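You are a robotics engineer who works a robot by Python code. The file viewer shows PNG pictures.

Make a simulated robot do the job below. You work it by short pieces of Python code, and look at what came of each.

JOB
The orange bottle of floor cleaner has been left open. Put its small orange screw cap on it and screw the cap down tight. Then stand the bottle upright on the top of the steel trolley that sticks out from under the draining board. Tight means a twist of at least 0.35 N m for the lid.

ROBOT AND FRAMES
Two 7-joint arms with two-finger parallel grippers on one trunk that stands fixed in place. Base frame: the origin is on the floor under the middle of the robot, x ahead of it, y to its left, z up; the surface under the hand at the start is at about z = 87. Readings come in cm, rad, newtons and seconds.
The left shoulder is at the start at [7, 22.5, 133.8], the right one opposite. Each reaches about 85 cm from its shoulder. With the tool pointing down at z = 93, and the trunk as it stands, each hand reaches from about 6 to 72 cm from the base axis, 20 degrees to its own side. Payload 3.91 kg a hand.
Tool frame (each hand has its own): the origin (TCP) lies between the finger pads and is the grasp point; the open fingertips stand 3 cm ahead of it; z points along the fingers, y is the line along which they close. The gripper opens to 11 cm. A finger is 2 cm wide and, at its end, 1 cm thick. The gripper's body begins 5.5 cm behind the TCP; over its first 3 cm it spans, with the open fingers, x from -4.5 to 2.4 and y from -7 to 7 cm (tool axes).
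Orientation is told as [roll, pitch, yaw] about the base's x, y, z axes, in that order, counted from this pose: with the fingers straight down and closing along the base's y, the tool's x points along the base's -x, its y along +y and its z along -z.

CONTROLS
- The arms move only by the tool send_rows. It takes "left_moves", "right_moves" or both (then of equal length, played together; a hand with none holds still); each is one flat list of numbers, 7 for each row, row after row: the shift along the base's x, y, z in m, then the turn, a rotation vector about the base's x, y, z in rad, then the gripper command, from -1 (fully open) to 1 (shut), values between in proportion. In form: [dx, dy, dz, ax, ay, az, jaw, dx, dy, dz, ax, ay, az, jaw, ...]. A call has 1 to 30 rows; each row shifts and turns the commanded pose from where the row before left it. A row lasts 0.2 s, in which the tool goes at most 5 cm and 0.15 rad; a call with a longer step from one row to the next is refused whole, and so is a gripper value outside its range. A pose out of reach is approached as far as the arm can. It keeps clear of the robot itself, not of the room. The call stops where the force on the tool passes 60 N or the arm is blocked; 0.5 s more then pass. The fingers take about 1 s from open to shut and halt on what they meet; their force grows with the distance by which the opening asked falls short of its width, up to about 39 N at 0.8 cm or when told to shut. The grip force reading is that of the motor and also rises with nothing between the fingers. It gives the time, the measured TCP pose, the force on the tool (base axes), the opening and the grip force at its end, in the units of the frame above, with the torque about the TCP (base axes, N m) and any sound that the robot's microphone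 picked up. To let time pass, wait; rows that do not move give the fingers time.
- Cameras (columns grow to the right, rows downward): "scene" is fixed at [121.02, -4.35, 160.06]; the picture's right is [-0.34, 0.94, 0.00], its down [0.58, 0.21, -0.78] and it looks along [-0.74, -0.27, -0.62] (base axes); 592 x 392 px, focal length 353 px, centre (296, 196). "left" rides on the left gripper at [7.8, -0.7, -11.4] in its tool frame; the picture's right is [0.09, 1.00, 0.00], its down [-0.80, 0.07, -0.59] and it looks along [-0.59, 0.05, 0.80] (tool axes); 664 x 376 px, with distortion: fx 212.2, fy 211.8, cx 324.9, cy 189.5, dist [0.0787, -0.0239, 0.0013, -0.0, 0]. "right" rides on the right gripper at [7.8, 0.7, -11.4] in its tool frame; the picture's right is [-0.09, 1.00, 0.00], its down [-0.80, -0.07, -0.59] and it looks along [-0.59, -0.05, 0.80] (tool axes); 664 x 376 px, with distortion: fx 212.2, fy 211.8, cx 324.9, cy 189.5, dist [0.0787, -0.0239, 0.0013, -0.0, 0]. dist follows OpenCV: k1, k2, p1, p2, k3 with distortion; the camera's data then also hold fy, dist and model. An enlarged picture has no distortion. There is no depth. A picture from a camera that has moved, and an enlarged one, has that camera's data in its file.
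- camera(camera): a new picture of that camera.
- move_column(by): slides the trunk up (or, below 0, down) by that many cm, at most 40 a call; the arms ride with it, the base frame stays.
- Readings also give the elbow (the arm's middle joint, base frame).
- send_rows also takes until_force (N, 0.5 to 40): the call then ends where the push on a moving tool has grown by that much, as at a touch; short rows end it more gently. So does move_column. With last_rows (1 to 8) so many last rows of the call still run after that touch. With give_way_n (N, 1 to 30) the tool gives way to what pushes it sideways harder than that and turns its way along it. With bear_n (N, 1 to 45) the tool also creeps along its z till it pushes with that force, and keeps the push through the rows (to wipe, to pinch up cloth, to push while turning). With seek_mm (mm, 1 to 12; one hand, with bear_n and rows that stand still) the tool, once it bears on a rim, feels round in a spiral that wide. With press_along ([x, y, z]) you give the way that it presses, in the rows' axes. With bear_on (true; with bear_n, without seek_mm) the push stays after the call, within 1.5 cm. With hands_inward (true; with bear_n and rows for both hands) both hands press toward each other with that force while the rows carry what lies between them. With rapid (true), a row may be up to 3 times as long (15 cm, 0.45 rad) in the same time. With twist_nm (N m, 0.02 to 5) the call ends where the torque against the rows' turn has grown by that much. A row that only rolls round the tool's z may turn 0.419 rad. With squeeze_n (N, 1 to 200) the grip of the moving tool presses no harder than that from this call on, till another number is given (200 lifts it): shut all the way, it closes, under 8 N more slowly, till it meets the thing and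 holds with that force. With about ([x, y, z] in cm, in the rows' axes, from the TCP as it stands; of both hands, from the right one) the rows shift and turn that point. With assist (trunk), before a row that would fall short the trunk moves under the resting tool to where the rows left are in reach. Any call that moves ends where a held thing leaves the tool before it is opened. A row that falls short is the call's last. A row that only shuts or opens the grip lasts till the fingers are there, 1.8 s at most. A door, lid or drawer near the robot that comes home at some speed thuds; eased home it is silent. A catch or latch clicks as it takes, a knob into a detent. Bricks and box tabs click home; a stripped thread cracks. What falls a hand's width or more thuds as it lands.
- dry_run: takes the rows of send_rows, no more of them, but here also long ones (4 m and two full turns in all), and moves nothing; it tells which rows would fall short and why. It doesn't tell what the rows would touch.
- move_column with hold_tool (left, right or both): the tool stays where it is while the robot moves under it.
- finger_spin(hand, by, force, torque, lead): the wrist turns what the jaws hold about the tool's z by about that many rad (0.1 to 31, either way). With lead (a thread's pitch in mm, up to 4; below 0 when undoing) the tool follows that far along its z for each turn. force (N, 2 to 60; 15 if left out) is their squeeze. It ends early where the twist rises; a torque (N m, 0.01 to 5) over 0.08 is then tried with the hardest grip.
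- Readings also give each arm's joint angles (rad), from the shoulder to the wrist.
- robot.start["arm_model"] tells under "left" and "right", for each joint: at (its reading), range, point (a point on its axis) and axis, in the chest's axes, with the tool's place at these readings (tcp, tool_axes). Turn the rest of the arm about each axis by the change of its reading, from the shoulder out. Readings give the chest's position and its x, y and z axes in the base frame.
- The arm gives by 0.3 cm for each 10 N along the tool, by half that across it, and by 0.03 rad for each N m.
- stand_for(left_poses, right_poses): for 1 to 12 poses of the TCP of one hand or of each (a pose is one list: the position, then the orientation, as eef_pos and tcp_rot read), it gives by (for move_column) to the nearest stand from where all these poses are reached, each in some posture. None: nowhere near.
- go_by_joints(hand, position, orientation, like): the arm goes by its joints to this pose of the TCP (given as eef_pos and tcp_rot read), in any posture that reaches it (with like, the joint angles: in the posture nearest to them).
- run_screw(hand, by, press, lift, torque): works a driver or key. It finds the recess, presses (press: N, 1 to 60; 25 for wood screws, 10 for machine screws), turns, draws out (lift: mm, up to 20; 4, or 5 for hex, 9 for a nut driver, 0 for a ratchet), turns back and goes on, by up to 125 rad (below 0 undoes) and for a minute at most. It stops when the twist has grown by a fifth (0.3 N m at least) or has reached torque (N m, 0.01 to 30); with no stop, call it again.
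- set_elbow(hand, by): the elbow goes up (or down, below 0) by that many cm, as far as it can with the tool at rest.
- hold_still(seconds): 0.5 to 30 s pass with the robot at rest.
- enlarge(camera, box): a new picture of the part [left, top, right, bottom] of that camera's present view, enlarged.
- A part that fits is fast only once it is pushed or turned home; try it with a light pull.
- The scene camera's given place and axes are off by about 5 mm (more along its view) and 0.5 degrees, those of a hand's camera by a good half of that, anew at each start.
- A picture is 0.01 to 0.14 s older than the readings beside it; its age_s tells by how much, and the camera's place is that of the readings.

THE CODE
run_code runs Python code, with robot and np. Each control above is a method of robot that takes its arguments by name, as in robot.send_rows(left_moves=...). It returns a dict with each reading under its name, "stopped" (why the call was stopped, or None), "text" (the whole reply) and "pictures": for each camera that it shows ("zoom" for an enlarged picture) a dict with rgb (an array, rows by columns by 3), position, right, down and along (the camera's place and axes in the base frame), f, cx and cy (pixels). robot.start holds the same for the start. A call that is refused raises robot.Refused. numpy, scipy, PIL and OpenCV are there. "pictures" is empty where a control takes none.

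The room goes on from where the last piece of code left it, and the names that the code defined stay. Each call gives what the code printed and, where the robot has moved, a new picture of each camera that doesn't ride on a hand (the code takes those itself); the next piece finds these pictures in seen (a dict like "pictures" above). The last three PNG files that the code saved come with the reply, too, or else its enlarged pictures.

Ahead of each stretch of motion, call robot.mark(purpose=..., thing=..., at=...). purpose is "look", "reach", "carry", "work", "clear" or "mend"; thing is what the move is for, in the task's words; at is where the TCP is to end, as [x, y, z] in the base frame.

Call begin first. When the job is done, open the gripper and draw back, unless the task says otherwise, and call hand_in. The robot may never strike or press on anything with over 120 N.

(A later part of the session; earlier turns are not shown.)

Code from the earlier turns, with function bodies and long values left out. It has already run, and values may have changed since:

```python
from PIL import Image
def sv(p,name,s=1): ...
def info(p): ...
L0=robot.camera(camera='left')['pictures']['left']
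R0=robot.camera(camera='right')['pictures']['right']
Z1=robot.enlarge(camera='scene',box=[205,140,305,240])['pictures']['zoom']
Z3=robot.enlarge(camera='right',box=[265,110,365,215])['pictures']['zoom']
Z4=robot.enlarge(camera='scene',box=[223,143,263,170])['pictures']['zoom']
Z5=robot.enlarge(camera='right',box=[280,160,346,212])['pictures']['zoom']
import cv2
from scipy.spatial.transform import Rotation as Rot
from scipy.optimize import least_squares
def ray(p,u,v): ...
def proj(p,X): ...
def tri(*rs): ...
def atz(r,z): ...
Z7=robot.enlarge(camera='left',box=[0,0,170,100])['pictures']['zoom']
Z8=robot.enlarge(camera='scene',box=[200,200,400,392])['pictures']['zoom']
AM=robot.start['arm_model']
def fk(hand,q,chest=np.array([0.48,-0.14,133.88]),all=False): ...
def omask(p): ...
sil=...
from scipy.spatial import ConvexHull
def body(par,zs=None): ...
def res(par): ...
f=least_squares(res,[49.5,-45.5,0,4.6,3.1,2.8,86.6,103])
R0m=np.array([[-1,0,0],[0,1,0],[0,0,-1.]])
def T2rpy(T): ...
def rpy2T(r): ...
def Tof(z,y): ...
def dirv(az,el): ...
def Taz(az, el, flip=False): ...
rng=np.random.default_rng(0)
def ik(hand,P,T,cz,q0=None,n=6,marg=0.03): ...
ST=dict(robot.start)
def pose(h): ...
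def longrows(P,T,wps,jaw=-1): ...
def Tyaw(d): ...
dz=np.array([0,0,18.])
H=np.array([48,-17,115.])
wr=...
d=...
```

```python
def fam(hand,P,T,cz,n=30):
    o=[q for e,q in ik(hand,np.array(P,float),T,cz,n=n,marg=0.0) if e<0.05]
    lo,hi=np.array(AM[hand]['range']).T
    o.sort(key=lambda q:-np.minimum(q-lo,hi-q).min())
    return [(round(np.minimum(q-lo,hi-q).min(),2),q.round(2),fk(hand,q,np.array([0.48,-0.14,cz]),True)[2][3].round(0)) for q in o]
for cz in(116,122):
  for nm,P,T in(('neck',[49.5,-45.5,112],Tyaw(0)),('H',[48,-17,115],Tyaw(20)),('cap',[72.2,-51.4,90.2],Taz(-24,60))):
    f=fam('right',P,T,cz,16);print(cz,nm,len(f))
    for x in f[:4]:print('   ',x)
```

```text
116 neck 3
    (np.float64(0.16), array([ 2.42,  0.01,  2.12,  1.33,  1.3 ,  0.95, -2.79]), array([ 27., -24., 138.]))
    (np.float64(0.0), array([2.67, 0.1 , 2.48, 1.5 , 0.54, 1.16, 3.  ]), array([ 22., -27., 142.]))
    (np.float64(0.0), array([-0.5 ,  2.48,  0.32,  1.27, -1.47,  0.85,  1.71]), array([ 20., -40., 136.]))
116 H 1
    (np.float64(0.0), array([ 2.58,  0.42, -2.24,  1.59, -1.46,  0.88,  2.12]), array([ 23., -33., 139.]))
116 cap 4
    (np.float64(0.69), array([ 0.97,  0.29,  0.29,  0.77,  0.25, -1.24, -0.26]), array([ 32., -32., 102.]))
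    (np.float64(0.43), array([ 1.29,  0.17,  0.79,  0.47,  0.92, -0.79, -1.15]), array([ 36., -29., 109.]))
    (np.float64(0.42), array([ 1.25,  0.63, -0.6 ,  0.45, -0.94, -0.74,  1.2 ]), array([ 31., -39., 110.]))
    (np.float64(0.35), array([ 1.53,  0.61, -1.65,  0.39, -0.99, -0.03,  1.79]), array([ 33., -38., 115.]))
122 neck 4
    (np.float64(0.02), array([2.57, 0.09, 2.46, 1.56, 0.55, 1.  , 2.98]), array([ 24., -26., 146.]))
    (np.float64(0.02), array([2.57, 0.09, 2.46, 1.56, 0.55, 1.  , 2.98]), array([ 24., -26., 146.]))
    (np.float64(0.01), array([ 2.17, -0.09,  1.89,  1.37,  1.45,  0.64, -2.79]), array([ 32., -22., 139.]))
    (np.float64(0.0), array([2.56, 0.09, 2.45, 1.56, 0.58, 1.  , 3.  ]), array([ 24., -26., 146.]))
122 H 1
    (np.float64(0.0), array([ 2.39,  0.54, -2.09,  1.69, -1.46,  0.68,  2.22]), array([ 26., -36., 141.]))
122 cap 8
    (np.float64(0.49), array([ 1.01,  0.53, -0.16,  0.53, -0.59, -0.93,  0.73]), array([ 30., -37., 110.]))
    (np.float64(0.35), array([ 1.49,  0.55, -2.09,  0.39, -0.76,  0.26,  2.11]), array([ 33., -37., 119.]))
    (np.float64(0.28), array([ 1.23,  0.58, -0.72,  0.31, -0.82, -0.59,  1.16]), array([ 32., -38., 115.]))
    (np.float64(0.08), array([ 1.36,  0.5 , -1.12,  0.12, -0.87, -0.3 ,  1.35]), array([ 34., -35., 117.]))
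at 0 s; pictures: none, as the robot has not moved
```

```python
def best(hand,P,T,cz,q0):
    lo,hi=np.array(AM[hand]['range']).T;ch=np.array([0.48,-0.14,cz]);P=np.array(P,float)
    def r(q):
        p,t=fk(hand,q,ch);m=np.minimum(q-lo,hi-q)
        return np.r_[(p-P)*10,200*Rot.from_matrix(t@T.T).as_rotvec(),np.exp(-4*m)]
    f=least_squares(r,np.clip(q0,lo+.01,hi-.01),bounds=(lo,hi),max_nfev=300);q=f.x
    return round(np.linalg.norm(f.fun[:6])/10,2),round(np.minimum(q-lo,hi-q).min(),2),q.round(2),fk(hand,q,ch,True)[2][3].round(0)
q0=np.array([2.0,0.8,-2.0,1.3,-1.2,0.7,2.2])
for cz,nm,P,T in[(133.9,'neck',[49.5,-45.5,112],Tyaw(0)),(133.9,'neck',[49.5,-45.5,116],Tyaw(0)),(133.9,'neck-30',[49.5,-45.5,116],Tyaw(-30)),(133.9,'H',[48,-18,116],Tyaw(0)),(133.9,'H',[55,-18,116],Tyaw(0)),(133.9,'H',[42,-18,116],Tyaw(0)),
   (122,'H',[48,-18,106],Tyaw(0)),(122,'H',[55,-18,106],Tyaw(0)),(122,'H',[55,-18,110],Tyaw(0)),(122,'cap',[72.2,-51.4,90.2],Taz(-24,60)),(122,'cap',[72.2,-51.4,90.2],Taz(-24,55)),(124,'cap',[72.2,-51.4,90.2],Taz(-24,55)),(122,'Ht',[55,-18,106],Taz(0,55)),(122,'Ht',[48,-18,106],Taz(0,55))]:
    print(cz,nm,P,best('right',P,T,cz,q0))
```

```text
133.9 neck [49.5, -45.5, 112] (np.float64(0.0), np.float64(0.09), array([ 2.21,  1.04, -2.39,  1.43, -1.37,  0.34,  1.86]), array([ 21., -48., 143.]))
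133.9 neck [49.5, -45.5, 116] (np.float64(0.0), np.float64(0.04), array([ 2.33,  1.  , -2.45,  1.42, -1.43,  0.41,  1.85]), array([ 21., -47., 145.]))
133.9 neck-30 [49.5, -45.5, 116] (np.float64(0.0), np.float64(0.04), array([ 2.33,  1.  , -2.45,  1.42, -1.43,  0.41,  2.37]), array([ 21., -47., 145.]))
133.9 H [48, -18, 116] (np.float64(0.0), np.float64(0.27), array([ 2.27,  0.59, -2.24,  1.83, -1.2 ,  0.49,  2.71]), array([ 28., -38., 150.]))
133.9 H [55, -18, 116] (np.float64(0.0), np.float64(0.27), array([ 2.18,  0.43, -2.27,  1.49, -1.2 ,  0.58,  2.55]), array([ 31., -34., 149.]))
133.9 H [42, -18, 116] (np.float64(0.0), np.float64(0.17), array([ 2.33,  0.71, -2.2 ,  2.07, -1.22,  0.45,  2.83]), array([ 25., -41., 150.]))
122 H [48, -18, 106] (np.float64(0.0), np.float64(0.26), array([ 2.33,  0.58, -2.25,  1.82, -1.21,  0.55,  2.7 ]), array([ 27., -37., 139.]))
122 H [55, -18, 106] (np.float64(0.0), np.float64(0.26), array([ 2.22,  0.42, -2.29,  1.49, -1.21,  0.62,  2.54]), array([ 30., -33., 138.]))
122 H [55, -18, 110] (np.float64(0.0), np.float64(0.24), array([ 2.31,  0.38, -2.33,  1.46, -1.23,  0.73,  2.51]), array([ 29., -32., 140.]))
122 cap [72.2, -51.4, 90.2] (np.float64(0.0), np.float64(0.36), array([ 1.49,  0.55, -2.11,  0.4 , -0.75,  0.26,  2.12]), array([ 33., -37., 119.]))
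122 cap [72.2, -51.4, 90.2] (np.float64(0.0), np.float64(0.56), array([ 1.44,  0.7 , -1.79,  0.59, -0.75, -0.03,  1.97]), array([ 31., -40., 119.]))
124 cap [72.2, -51.4, 90.2] (np.float64(0.0), np.float64(0.51), array([ 1.41,  0.67, -1.83,  0.54, -0.7 ,  0.  ,  1.99]), array([ 31., -39., 120.]))
122 Ht [55, -18, 106] (np.float64(0.0), np.float64(0.28), array([ 2.11,  0.8 , -2.01,  2.  , -1.14, -0.24,  2.73]), array([ 26., -43., 133.]))
122 Ht [48, -18, 106] (np.float64(0.0), np.float64(0.11), array([ 2.19,  0.89, -2.01,  2.26, -1.23, -0.26,  2.89]), array([ 24., -45., 133.]))
at 0 s; pictures: none, as the robot has not moved
```

```python
dz=np.array([0,0,10.])
H=np.array([52,-17,107.])
wr=[([49.5,-45.5,116],Tyaw(0)),([49.5,-45.5,111.8],Tyaw(0)),([49.5,-45.5,115.5],Tyaw(0)),([52,-17,117],Tyaw(30)),(H+[0,0,5]+dz,Tyaw(30)),
 (np.array([66,-48,100])+dz,Taz(-24,55)),(np.array([72.2,-51.4,90.2])+dz,Taz(-24,55)),(np.array([66,-48,100])+dz,Taz(-24,55)),(H+[0,0,5]+dz,Taz(20,55)),(H+[0,0,1]+dz,Taz(20,55)),(H+dz,Tyaw(20))]
for n in (1,2,3,4,5,7,11):
    d=robot.dry_run(right_moves=longrows(*pose('right'),wr[:n]));print(n,d['text'])
print(robot.stand_for(right_poses=[[72.2,-51.4,90.2]+list(T2rpy(Taz(-24,55)))])['text'])
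print(robot.stand_for(right_poses=[[72.2,-51.4,90.2]+list(T2rpy(Taz(-24,65)))])['text'])
print(robot.stand_for(right_poses=[[73.1,-51.8,90.2,0,0,0]])['text'])
```

```text
1 every row is in reach
2 every row is in reach
3 every row is in reach
4 right hand would fall short: row 4 (row 4: joint 2, 5 at its end (1 is at the shoulder); short by 0.6 cm and 0.017 rad; another posture of the arm reaches the last pose; with assist the robot looks for a place from which the rows are in reach)
5 right hand would fall short: row 4, 5 (row 4: joint 2, 5 at its end (1 is at the shoulder); short by 0.6 cm and 0.017 rad; another posture of the arm reaches the last pose; with assist the robot looks for a place from which the rows are in reach)
7 right hand would fall short: row 4, 5, 7 (row 4: joint 2, 5 at its end (1 is at the shoulder); short by 0.6 cm and 0.017 rad; another posture of the arm reaches the last pose; with assist the robot looks for a place from which the rows are in reach)
11 right hand would fall short: row 4, 5, 7, 8 (row 4: joint 2, 5 at its end (1 is at the shoulder); short by 0.6 cm and 0.017 rad; another posture of the arm reaches the last pose; with assist the robot looks for a place from which the rows are in reach)
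by: -20.0
by: None
by: None
at 0 s; pictures: scene
```

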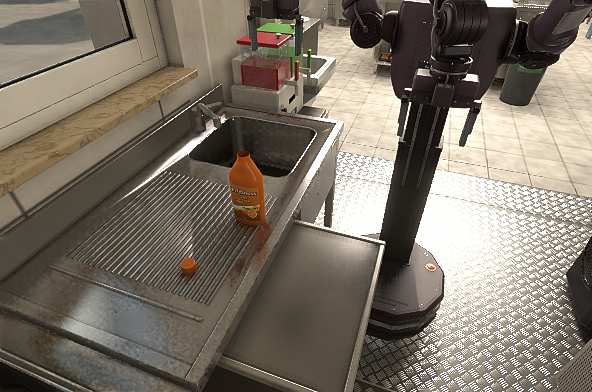

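```python
qs=np.array(ST['right_joint angles'])
for P,T in(([49.5,-45.5,119],Tyaw(0)),([49.5,-45.5,121],Tyaw(0)),([48,-44,120],Tyaw(0))):
    b=best('right',P,T,133.9,q0);print(P,b)
b=best('right',[49.5,-45.5,119],Tyaw(0),133.9,q0);qg=b[2]
for s in np.linspace(0,1,11):
    p,t,pts=fk('right',qs+(qg-qs)*s,all=True);print(round(s,1),p.round(1),t[:,2].round(2),pts[3].round(0))
```

```text
[49.5, -45.5, 119] (np.float64(0.0), np.float64(0.0), array([ 2.4 ,  0.96, -2.5 ,  1.4 , -1.46,  0.47,  1.82]), array([ 20., -46., 146.]))
[49.5, -45.5, 121] (np.float64(0.0), np.float64(0.0), array([ 2.47,  0.91, -2.56,  1.39, -1.47,  0.53,  1.81]), array([ 20., -45., 148.]))
[48, -44, 120] (np.float64(0.0), np.float64(0.0), array([ 2.5 ,  0.97, -2.55,  1.51, -1.47,  0.48,  1.89]), array([ 19., -47., 147.]))
0.0 [ 33.1 -41.5 136. ] [ 0.01 -0.   -1.  ] [  3. -39. 159.]
0.1 [ 31.1 -46.9 134. ] [ 0.13  0.15 -0.98] [ -1. -43. 154.]
0.2 [ 30.3 -50.  129.8] [ 0.22  0.3  -0.93] [ -3. -47. 149.]
0.3 [ 31.1 -50.6 124.5] [ 0.26  0.44 -0.86] [ -2. -49. 144.]
0.4 [ 33.3 -49.  119.4] [ 0.25  0.55 -0.8 ] [ -0. -51. 139.]
0.5 [ 36.5 -45.9 115.5] [ 0.19  0.61 -0.77] [  4. -52. 136.]
0.6 [ 39.7 -42.5 112.9] [ 0.11  0.63 -0.77] [  8. -52. 134.]
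0.7 [ 42.7 -40.  111.7] [ 0.02  0.57 -0.82] [ 13. -52. 135.]
0.8 [ 45.3 -39.4 111.9] [-0.03  0.45 -0.89] [ 17. -51. 137.]
0.9 [ 47.7 -41.2 114. ] [-0.04  0.25 -0.97] [ 20. -49. 141.]
1.0 [ 49.4 -45.6 118.7] [-0.  0. -1.] [ 20. -46. 146.]
at 0 s; pictures: none, as the robot has not moved
```

```python
def chk(qg):
    out=[];lowf=[];P0=fk('right',qs)[0];P1=fk('right',qg)[0];db=[]
    for s in np.linspace(0,1,21):
        p,t=fk('right',qs+(qg-qs)*s);out.append(p)
        tips=[p+t@np.array([0,k*6.5,3]) for k in(-1,1)]
        db.append(min(np.linalg.norm(x-[49.5,-45.5,110]) for x in tips))
    out=np.array(out);u=(P1-P0)/np.linalg.norm(P1-P0)
    return 'sink',round(min(P0[2],P1[2])-out[:,2].min(),1),'dev',round(np.linalg.norm(np.cross(out-P0,u),axis=1).max(),1),'dbottle',round(min(db),1)
for P in([42,-44,126],[40,-42,122],[44,-44,124],[40,-44,120],[44,-42,122]):
  for T,nm in((Tyaw(0),'v'),(Taz(0,75),'15'),(Taz(0,60),'30'),(rpy2T([0.3,0,0]),'roll+'),(rpy2T([-0.3,0,0]),'roll-')):
    b=best('right',P,T,133.9,q0);print(P,nm,b[0],b[1],b[2],chk(b[2]))
```

```text
[42, -44, 126] v 6.24 0.0 [ 2.71  1.07 -2.57  1.69 -1.47  0.44  1.99] ('sink', np.float64(6.8), 'dev', np.float64(12.4), 'dbottle', np.float64(6.5))
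[42, -44, 126] 15 4.97 0.0 [ 2.84  1.23 -2.57  1.8  -1.47  0.29  2.01] ('sink', np.float64(6.5), 'dev', np.float64(13.1), 'dbottle', np.float64(6.7))
[42, -44, 126] 30 0.0 0.38 [ 0.59  2.12 -0.39  2.13 -1.02  0.32  2.09] ('sink', np.float64(0.0), 'dev', np.float64(3.2), 'dbottle', np.float64(15.2))
[42, -44, 126] roll+ 5.77 0.0 [ 2.7   1.16 -2.57  1.57 -1.47  0.65  1.87] ('sink', np.float64(5.6), 'dev', np.float64(12.3), 'dbottle', np.float64(6.7))
[42, -44, 126] roll- 7.08 0.0 [ 2.68  0.96 -2.57  1.81 -1.47  0.26  2.12] ('sink', np.float64(7.9), 'dev', np.float64(12.5), 'dbottle', np.float64(6.6))
[40, -42, 122] v 5.28 0.0 [ 2.68  1.12 -2.57  1.82 -1.47  0.4   2.08] ('sink', np.float64(4.5), 'dev', np.float64(11.8), 'dbottle', np.float64(7.4))
[40, -42, 122] 15 4.94 0.0 [ 2.81  1.3  -2.57  1.94 -1.47  0.21  2.1 ] ('sink', np.float64(4.4), 'dev', np.float64(13.1), 'dbottle', np.float64(7.1))
[40, -42, 122] 30 0.0 0.25 [ 0.75  2.08 -0.58  2.26 -1.02  0.19  2.11] ('sink', np.float64(0.0), 'dev', np.float64(4.9), 'dbottle', np.float64(12.7))
[40, -42, 122] roll+ 4.88 0.0 [ 2.68  1.23 -2.57  1.69 -1.47  0.6   1.93] ('sink', np.float64(3.5), 'dev', np.float64(12.1), 'dbottle', np.float64(7.4))
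[40, -42, 122] roll- 5.96 0.0 [ 2.64  0.97 -2.57  1.94 -1.47  0.24  2.26] ('sink', np.float64(5.8), 'dev', np.float64(11.6), 'dbottle', np.float64(8.0))
[44, -44, 124] v 4.0 0.0 [ 2.65  1.06 -2.57  1.65 -1.47  0.44  1.96] ('sink', np.float64(6.5), 'dev', np.float64(12.2), 'dbottle', np.float64(5.2))
[44, -44, 124] 15 2.63 0.0 [ 2.81  1.25 -2.57  1.79 -1.47  0.26  1.98] ('sink', np.float64(6.0), 'dev', np.float64(13.2), 'dbottle', np.float64(5.8))
[44, -44, 124] 30 0.0 0.42 [ 0.47  2.08 -0.35  2.09 -0.98  0.26  2.09] ('sink', np.float64(0.0), 'dev', np.float64(3.2), 'dbottle', np.float64(12.9))
[44, -44, 124] roll+ 3.56 0.0 [ 2.64  1.14 -2.57  1.52 -1.47  0.66  1.83] ('sink', np.float64(5.5), 'dev', np.float64(12.2), 'dbottle', np.float64(5.5))
[44, -44, 124] roll- 4.9 0.0 [ 2.63  0.95 -2.57  1.76 -1.47  0.25  2.1 ] ('sink', np.float64(8.0), 'dev', np.float64(12.5), 'dbottle', np.float64(5.2))
[40, -44, 120] v 5.25 0.0 [ 2.62  1.17 -2.57  1.76 -1.47  0.34  2.  ] ('sink', np.float64(4.1), 'dev', np.float64(11.9), 'dbottle', np.float64(6.1))
[40, -44, 120] 15 5.05 0.0 [ 2.76  1.36 -2.57  1.89 -1.47  0.15  2.01] ('sink', np.float64(3.7), 'dev', np.float64(13.4), 'dbottle', np.float64(5.9))
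[40, -44, 120] 30 0.0 0.29 [ 0.81  2.07 -0.71  2.23 -0.99  0.16  2.03] ('sink', np.float64(0.0), 'dev', np.float64(5.4), 'dbottle', np.float64(12.1))
[40, -44, 120] roll+ 4.83 0.0 [ 2.62  1.27 -2.57  1.62 -1.47  0.56  1.84] ('sink', np.float64(3.0), 'dev', np.float64(12.2), 'dbottle', np.float64(6.2))
[40, -44, 120] roll- 5.99 0.0 [ 2.58  1.05 -2.57  1.88 -1.47  0.16  2.17] ('sink', np.float64(5.4), 'dev', np.float64(11.8), 'dbottle', np.float64(6.2))
[44, -42, 122] v 2.36 0.0 [ 2.64  1.05 -2.57  1.71 -1.47  0.44  2.02] ('sink', np.float64(5.8), 'dev', np.float64(11.9), 'dbottle', np.float64(6.2))
[44, -42, 122] 15 1.41 0.0 [ 2.81  1.29 -2.57  1.88 -1.47  0.22  2.05] ('sink', np.float64(4.9), 'dev', np.float64(13.2), 'dbottle', np.float64(6.4))
[44, -42, 122] 30 0.0 0.36 [ 0.45  2.05 -0.34  2.15 -0.97  0.18  2.14] ('sink', np.float64(-0.0), 'dev', np.float64(3.7), 'dbottle', np.float64(10.9))
[44, -42, 122] roll+ 1.9 0.0 [ 2.63  1.15 -2.57  1.58 -1.47  0.65  1.87] ('sink', np.float64(4.6), 'dev', np.float64(12.0), 'dbottle', np.float64(6.2))
[44, -42, 122] roll- 3.29 0.0 [ 2.6   0.92 -2.57  1.82 -1.47  0.26  2.18] ('sink', np.float64(7.1), 'dev', np.float64(11.9), 'dbottle', np.float64(6.2))
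at 0 s; pictures: none, as the robot has not moved
```

```python
base=[([49.5,-45.5,116],Tyaw(0)),([49.5,-45.5,111.8],Tyaw(0)),([49.5,-45.5,115],Tyaw(0))]
for Hx,Hy in((48,-22),(52,-22),(55,-22),(48,-19),(44,-19),(52,-20)):
    d=robot.dry_run(right_moves=longrows(*pose('right'),base+[([Hx,Hy,115],Tyaw(25)),([Hx,Hy-1,119],Tyaw(25))]));print(Hx,Hy,d['text'][:150])
for dzz in(9,14,20):
  for el in (45,55):
    dz=np.array([0,0,dzz]);H=np.array([50,-22,106.])
    wr=base+[([50,-22,115],Tyaw(25)),([50,-24,119],Tyaw(25)),(np.array([56,-42,104])+dz,Taz(-24,el)),(np.array([66,-48,98])+dz,Taz(-24,el)),(np.array([71.8,-51.2,90.])+dz,Taz(-24,el)),(np.array([66,-48,100])+dz,Taz(-24,el)),(H+[0,0,5]+dz,Taz(20,el)),(H+[0,0,0]+dz,Taz(20,el)),(H+dz,Tyaw(20))]
    d=robot.dry_run(right_moves=longrows(*pose('right'),wr));print(dzz,el,d['text'][:200])
```

```text
48 -22 every row is in reach
52 -22 every row is in reach
55 -22 every row is in reach
48 -19 every row is in reach
44 -19 every row is in reach
52 -20 every row is in reach
9 45 right hand would fall short: row 8, 9 (row 8: joint 1, 2 at its end (1 is at the shoulder); short by 5.7 cm and 0.0 rad; another posture of the arm reaches the last pose; with assist the robot looks f
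9 55 right hand would fall short: row 8, 9 (row 8: joint 1, 2 at its end (1 is at the shoulder); short by 6.2 cm and 0.0 rad; another posture of the arm reaches the last pose; with assist the robot looks f
14 45 right hand would fall short: row 8 (row 8: joint 1, 2 at its end (1 is at the shoulder); short by 2.4 cm and 0.0 rad; another posture of the arm reaches the last pose; with assist the robot looks for 
14 55 right hand would fall short: row 8 (row 8: joint 1, 2 at its end (1 is at the shoulder); short by 3.3 cm and 0.0 rad; another posture of the arm reaches the last pose; with assist the robot looks for 
20 45 every row is in reach
20 55 every row is in reach
at 0 s; pictures: scene
```

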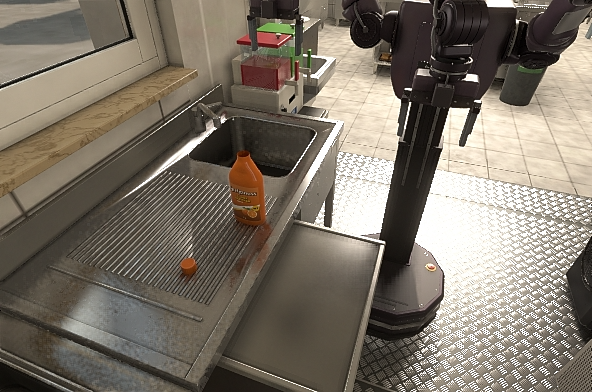

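```python
print('cabinet foot',atz(ray(L0,820/2,320/2),0),atz(ray(L0,890/2,147/2),0),tri(ray(L0,891/2,146/2),ray(R0,1043/2,143/2)),tri(ray(L0,1183/2,170/2),ray(R0,1190/2,395/2)),tri(ray(L0,965/2,168/2),ray(R0,1148/2,165/2)))
HB=np.array([50,-21.]);TL=Taz(-68,15);zb=90.4
GL=np.r_[HB,zb+12.3]-np.r_[TL[:2,2]/np.linalg.norm(TL[:2,2]),0]*0.9
print(GL)
ql=np.array([1.2,0.2,-1.2,1.2,-0.3,0.3,1.4])
for cz,dzb in((133.9,0),(114,-9)):print(best('left',GL+[0,0,dzb],TL,cz,ql))
def path(h,wps,jaws,step=3.0,ang=0.13,n=None,start=None):
    # smooth rows through waypoints (position, axes), eased at both ends
    from scipy.interpolate import PchipInterpolator
    from scipy.spatial.transform import Slerp
    P,T=start if start is not None else pose(h)
    Ps=np.array([P]+[np.array(w[0],float) for w in wps]);Rs=Rot.from_matrix([T]+[w[1] for w in wps])
    c=[max(np.linalg.norm(Ps[i+1]-Ps[i])/step,(Rs[i+1]*Rs[i].inv()).magnitude()/ang,1e-3) for i in range(len(wps))]
    s=np.r_[0,np.cumsum(c)]
    if n is None:n=int(np.ceil(s[-1]*1.25))+1
    w=np.minimum(1,np.minimum(np.arange(1,n+1),np.arange(n,0,-1))/3.0+0.05);u=np.r_[0,np.cumsum(w)/w.sum()]*s[-1];u[-1]=s[-1]
    pp=PchipInterpolator(s,Ps)(u);rr=Slerp(s,Rs)(np.clip(u,0,s[-1]));rows=[]
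    J=np.interp(u[1:],s[1:],jaws) if np.ndim(jaws) else np.full(n,jaws)
    for i in range(n): rows+=list((pp[i+1]-pp[i])/100)+list((rr[i+1]*rr[i].inv()).as_rotvec())+[J[i]]
    return [float(x) for x in rows]
def jaw(w): return 1-2*w/11
rm=path('right',[([45,-44.5,126],Tyaw(0)),([49.3,-45.5,117],Tyaw(0))],jaw(6.5),n=16)
lm=path('left',[(GL,TL)],-1,n=20)
A=np.array(lm).reshape(-1,7);print(np.linalg.norm(A[:,:3],axis=1).max(),np.linalg.norm(A[:,3:6],axis=1).max())
rm=path('right',[([45,-44.5,126],Tyaw(0)),([49.3,-45.5,117],Tyaw(0))],jaw(6.5),n=20)
print(robot.dry_run(left_moves=lm,right_moves=rm)['text'])
```

```text
cabinet foot [113.56  67.09   0.  ] [58.4  68.02  0.  ] (array([56.15, 61.82, 13.3 ]), [0.67, 0.67]) (array([ 46.39,  -0.25, 127.86]), [7.66, 7.66]) (array([56.2 , 63.64, 41.92]), [0.46, 0.46])
[ 49.66285407 -20.16553453 102.7       ]
(np.float64(0.0), np.float64(0.7), array([ 0.88,  0.3 , -1.5 ,  1.49, -0.04, -0.08,  0.93]), array([ 30.,  30., 115.]))
(np.float64(0.0), np.float64(0.76), array([ 1.1 ,  0.36, -1.47,  1.7 , -0.17, -0.23,  1.16]), array([ 33.,  31., 101.]))
0.017425170899806924 0.09388531855993018
every row is in reach
at 0 s; pictures: scene
```

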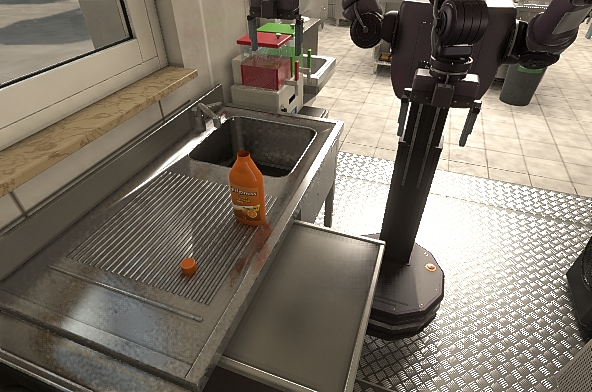

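```python
def upd(r,pr=True):
    for k,v in r.items():
        if k not in('pictures','text'): ST[k]=v
    if pr: print(r['text'])
    return r
robot.mark(purpose='reach',thing='orange bottle of floor cleaner',at=[49.5,-45.5,111.9])
r=upd(robot.send_rows(left_moves=lm,right_moves=rm))
R1=robot.camera(camera='right')['pictures']['right'];L1=robot.camera(camera='left')['pictures']['left']
uv=proj(R1,[49.48,-45.46,109.94])[0];print(uv)
Za=robot.enlarge(camera='right',box=[int(uv[0]-50),int(uv[1]-35),int(uv[0]+50),int(uv[1]+35)])['pictures']['zoom']
sv(R1,'r.png',2);sv(L1,'l.png',2);sv(Za,'a.png',2)
```

```text
t: 5.2
left_eef_pos: [49.48, -19.97, 102.77]
left_tcp_rot: [0.008, -1.311, -1.199]
left_ft_force: [0.2, 0.1, -0.8]
left_torque: [0.01, -0.01, -0.03]
left_opening: 11.01
left_grasp_force: 0.0
left_joint angles: [1.422, 0.169, -2.227, 1.522, 0.445, -0.194, 1.496]
left_elbow: [36.34, 26.01, 127.59]
right_eef_pos: [49.25, -45.27, 117.13]
right_tcp_rot: [-0.001, 0.0, 0.0]
right_ft_force: [-0.3, 0.6, -0.3]
right_torque: [0.0, -0.03, 0.03]
right_opening: 6.55
right_grasp_force: 0.1
right_joint angles: [-0.522, 2.374, 0.195, 1.555, -1.084, 0.677, 2.03]
right_elbow: [19.64, -43.07, 151.21]
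left joints allow a turn about the tool's z of: [4.712, -2.793]
right joints allow a turn about the tool's z of: [1.047, -5.236]
trunk travel left (down, up): [-83.3, 10.7]
chest position: [0.48, -0.26, 133.31]
chest axes: [[1.0, 0.0, -0.0041], [0.0, 1.0, 0.0018], [0.0041, -0.0018, 1.0]]
[322.53444464 139.77828206]
at 5 s; pictures: scene, r.png, l.png, a.png
```

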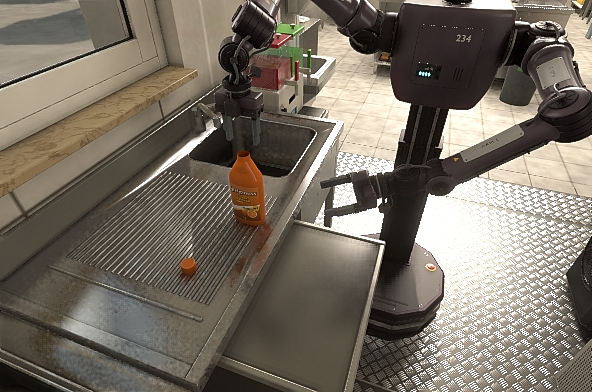

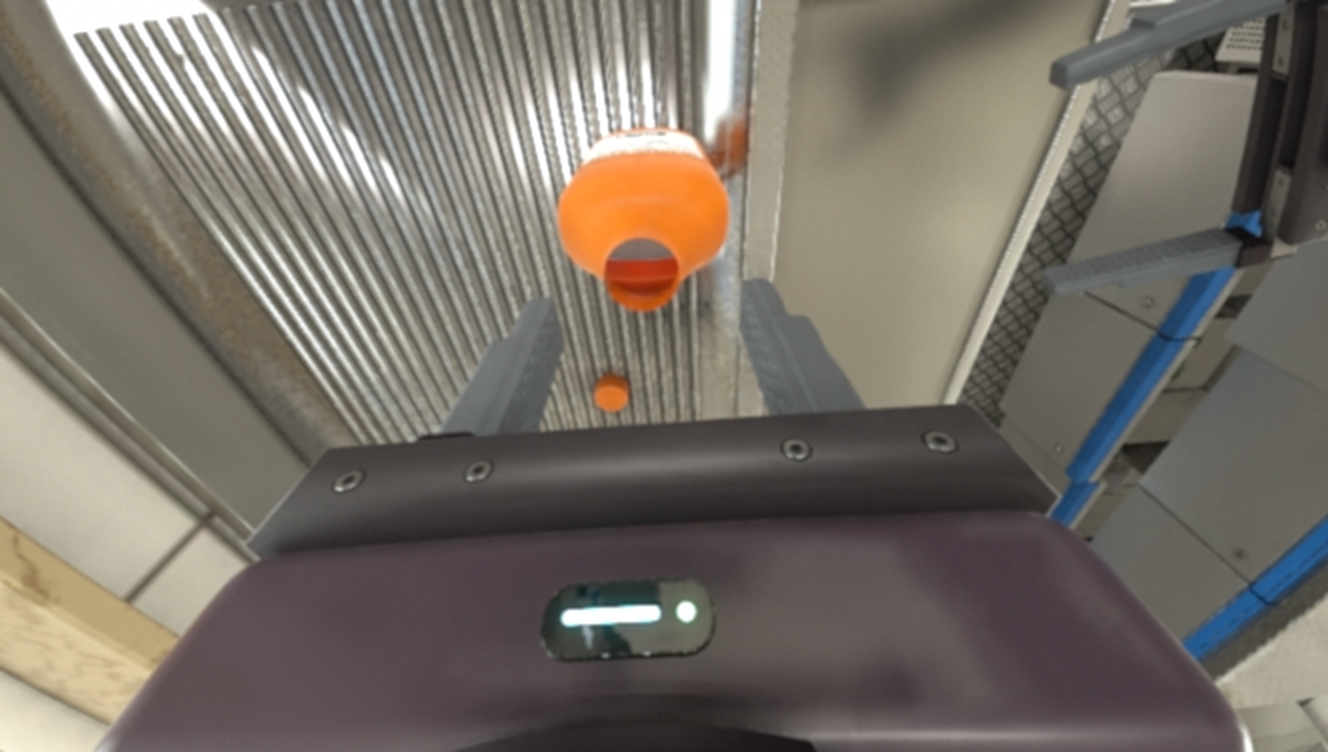

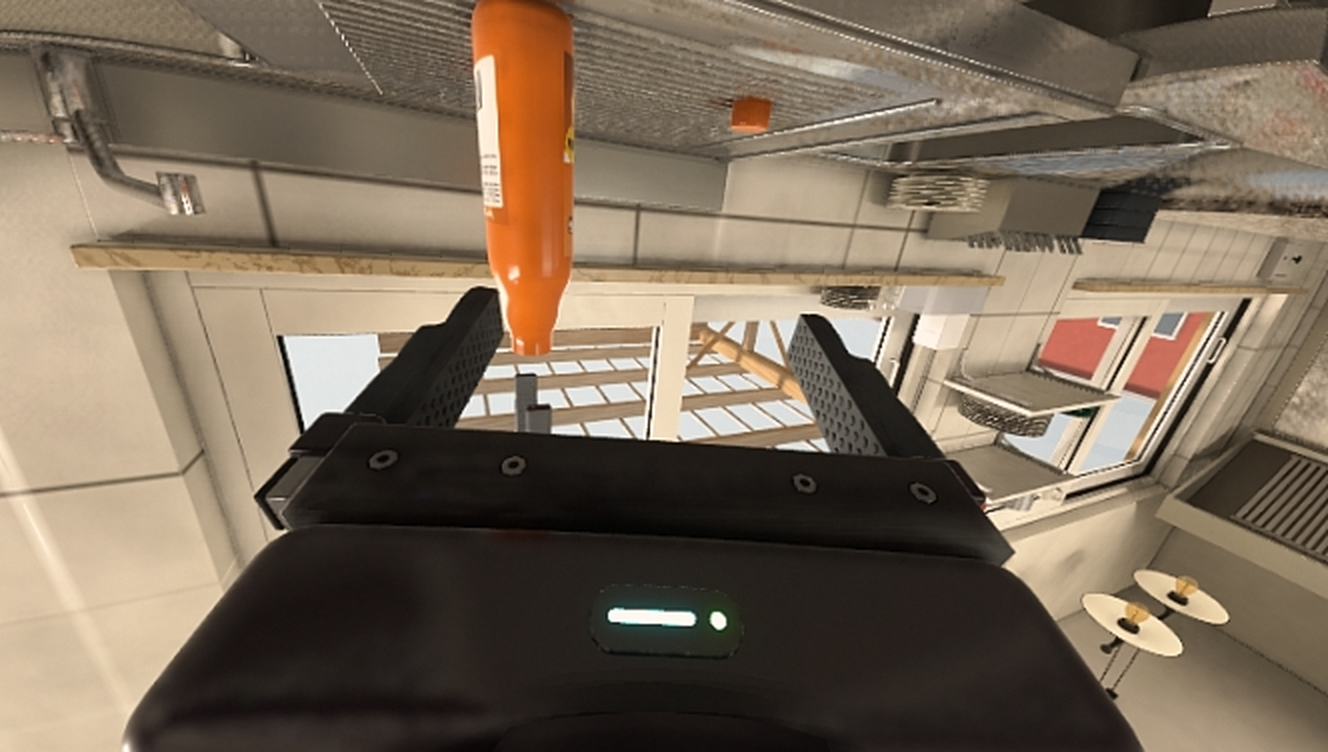

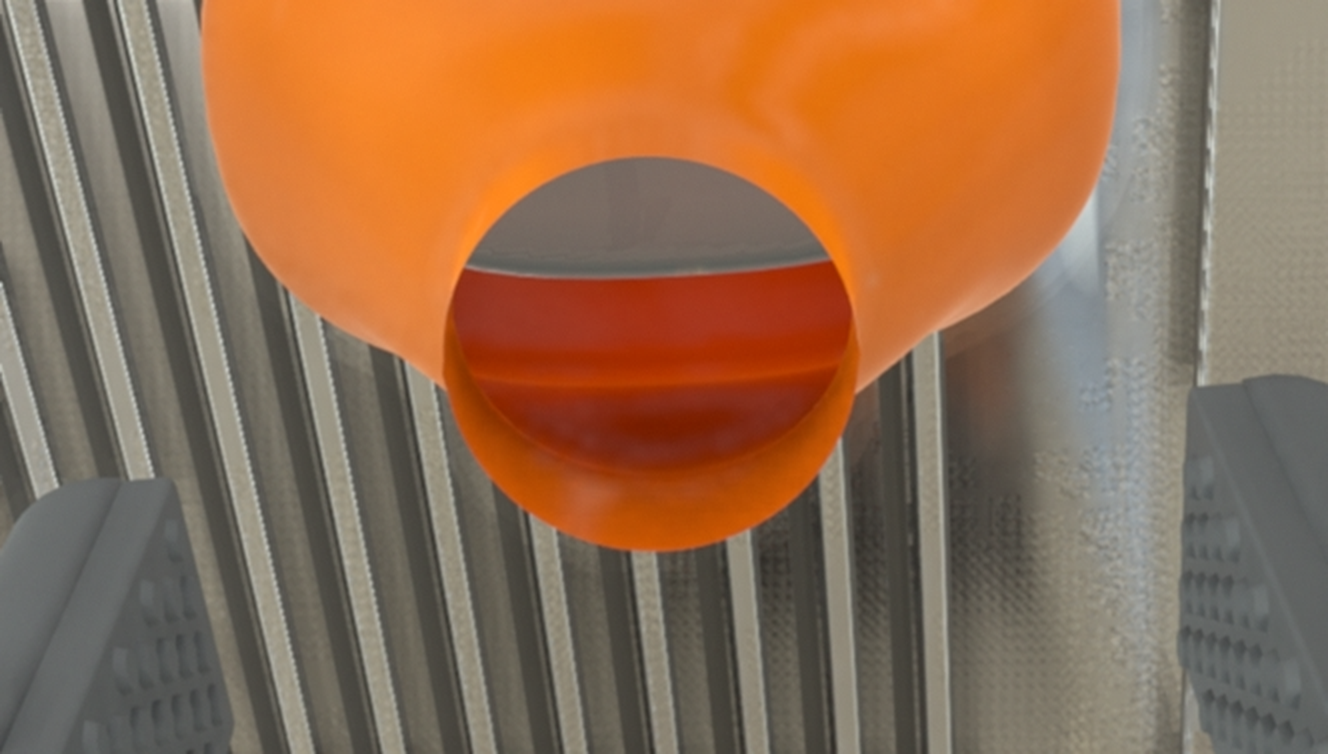

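```python
Zb=robot.enlarge(camera='left',box=[225,150,305,215])['pictures']['zoom']
Zc=robot.enlarge(camera='scene',box=[210,115,280,170])['pictures']['zoom']
Zd=robot.enlarge(camera='left',box=[350,40,400,75])['pictures']['zoom']
def circ(C,r,n=60,nrm=None):
    t=np.linspace(0,2*np.pi,n);return np.array(C)+np.c_[r*np.cos(t),r*np.sin(t),0*t]
def overlay(p,ptsl,name,s=2):
    im=cv2.resize(p['rgb'],None,fx=s,fy=s,interpolation=cv2.INTER_CUBIC).copy()
    for pts,col in ptsl:
        for u,v in proj(p,pts): cv2.circle(im,(int(round(u*s)),int(round(v*s))),2,col,-1)
    Image.fromarray(im).save(name)
def tips(h,w=None):
    P,T=pose(h);w=ST[h+'_opening'] if w is None else w
    return np.array([P+T@np.array([x,k*w/2,z]) for k in(-1,1) for x in(-1,0,1) for z in (3,)]+[P+T@np.array([x,k*w/2,z]) for k in(-1,1) for x in(-1,1) for z in (0,1,2)])
N=np.array([49.48,-45.46,109.94])
overlay(Zb,[(circ(N,1.72),(0,255,0)),(tips('right'),(255,0,0))],'a.png')
overlay(Zc,[(circ(N,1.72),(0,255,0)),(tips('right'),(255,0,0))],'b.png')
overlay(Za,[(circ(N,1.72),(0,255,0)),(tips('right'),(255,0,0))],'c.png')
print(tri(ray(Za,651/2,353/2),ray(Z5,664/2,235/2)),tri(ray(Za,651/2,353/2),ray(Z4,599/2,314/2)))
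```

```text
(array([ 48.75, -45.46, 111.1 ]), [0.07, 0.07]) (array([ 49.26, -45.56, 109.78]), [0.05, 0.05])
at 5 s; pictures: a.png, b.png, c.png
```

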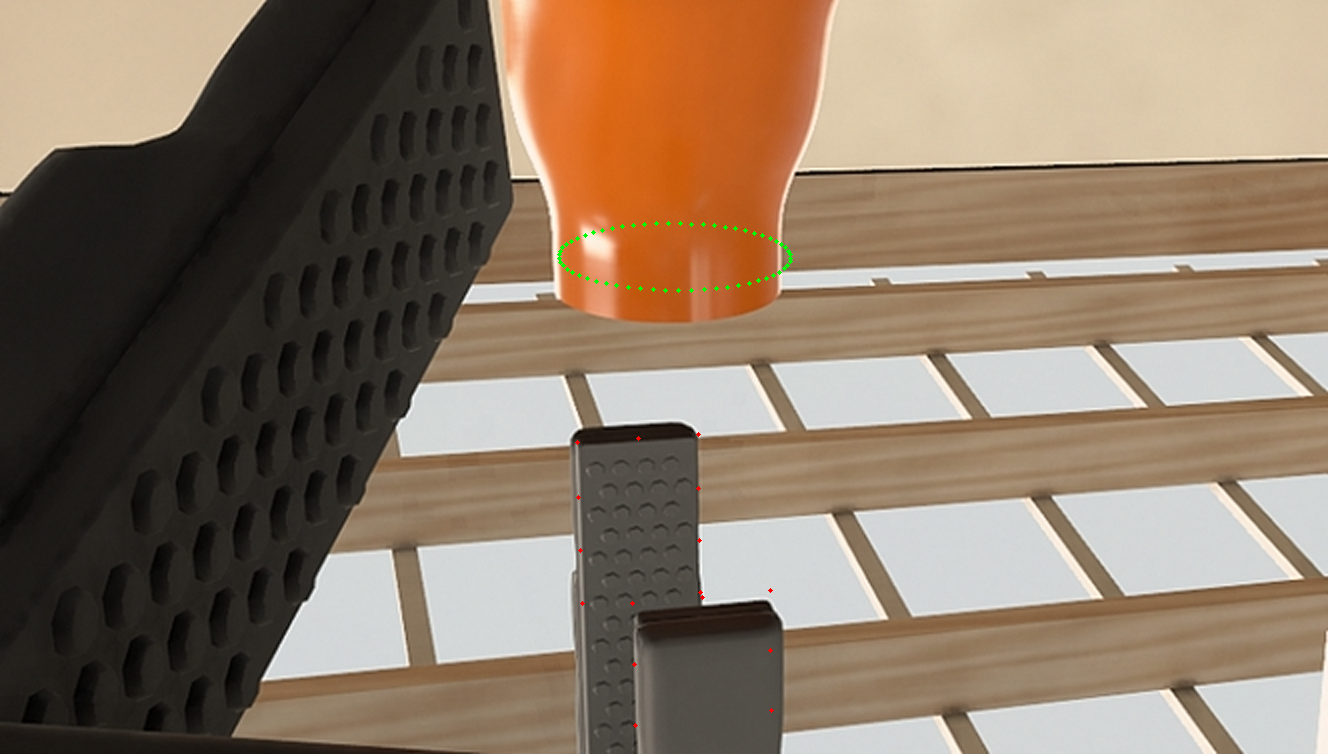

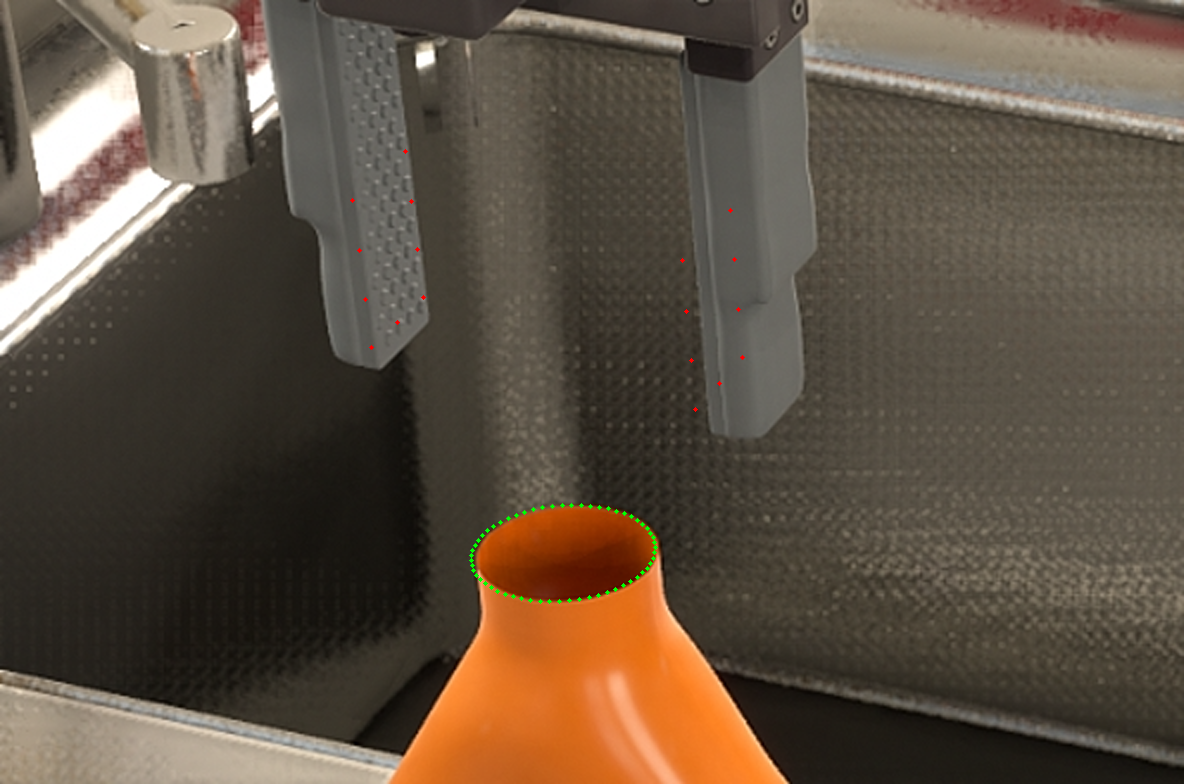

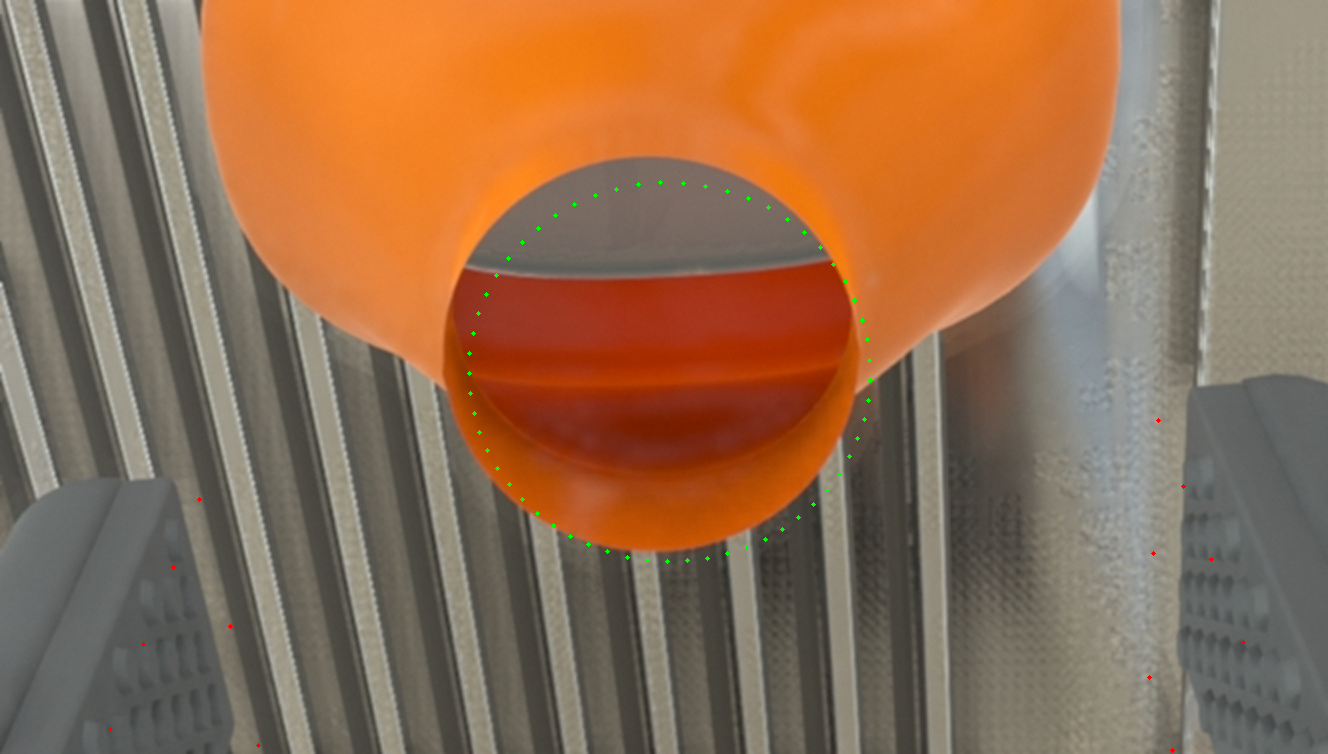

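```python
N=np.array([49.38,-45.6,110.33])
rm=path('right',[([49.38,-45.6,112.2],Tyaw(0))],jaw(5.0),n=6)
r=upd(robot.send_rows(right_moves=rm))
Za2=robot.enlarge(camera='right',box=[265,125,385,205])['pictures']['zoom']
Zb2=robot.enlarge(camera='left',box=[225,150,305,215])['pictures']['zoom']
Zc2=robot.enlarge(camera='scene',box=[215,130,270,170])['pictures']['zoom']
overlay(Za2,[(circ(N,1.73),(0,255,0)),(tips('right'),(255,0,0))],'a.png');sv(Zb2,'b.png',2);sv(Zc2,'c.png',2)
```

```text
t: 6.7
left_eef_pos: [49.52, -19.97, 102.75]
left_tcp_rot: [0.008, -1.311, -1.197]
left_ft_force: [-0.5, 0.2, 0.0]
left_torque: [0.02, 0.02, 0.03]
left_opening: 11.01
left_grasp_force: 0.0
left_joint angles: [1.422, 0.171, -2.227, 1.522, 0.445, -0.194, 1.496]
left_elbow: [36.34, 26.01, 127.59]
right_eef_pos: [49.32, -45.62, 112.2]
right_tcp_rot: [-0.001, 0.002, 0.001]
right_ft_force: [-0.2, -0.4, -0.3]
right_torque: [-0.02, -0.02, 0.01]
right_opening: 5.04
right_grasp_force: 0.0
right_joint angles: [-0.621, 2.327, 0.211, 1.562, -1.007, 0.593, 2.063]
right_elbow: [21.01, -44.13, 149.22]
right joints allow a turn about the tool's z of: [1.047, -5.236]
trunk travel left (down, up): [-82.8, 11.2]
chest position: [0.52, -0.28, 133.31]
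chest axes: [[1.0, 0.0, -0.0044], [0.0, 1.0, 0.002], [0.0044, -0.002, 1.0]]
at 7 s; pictures: scene, a.png, b.png, c.png
```

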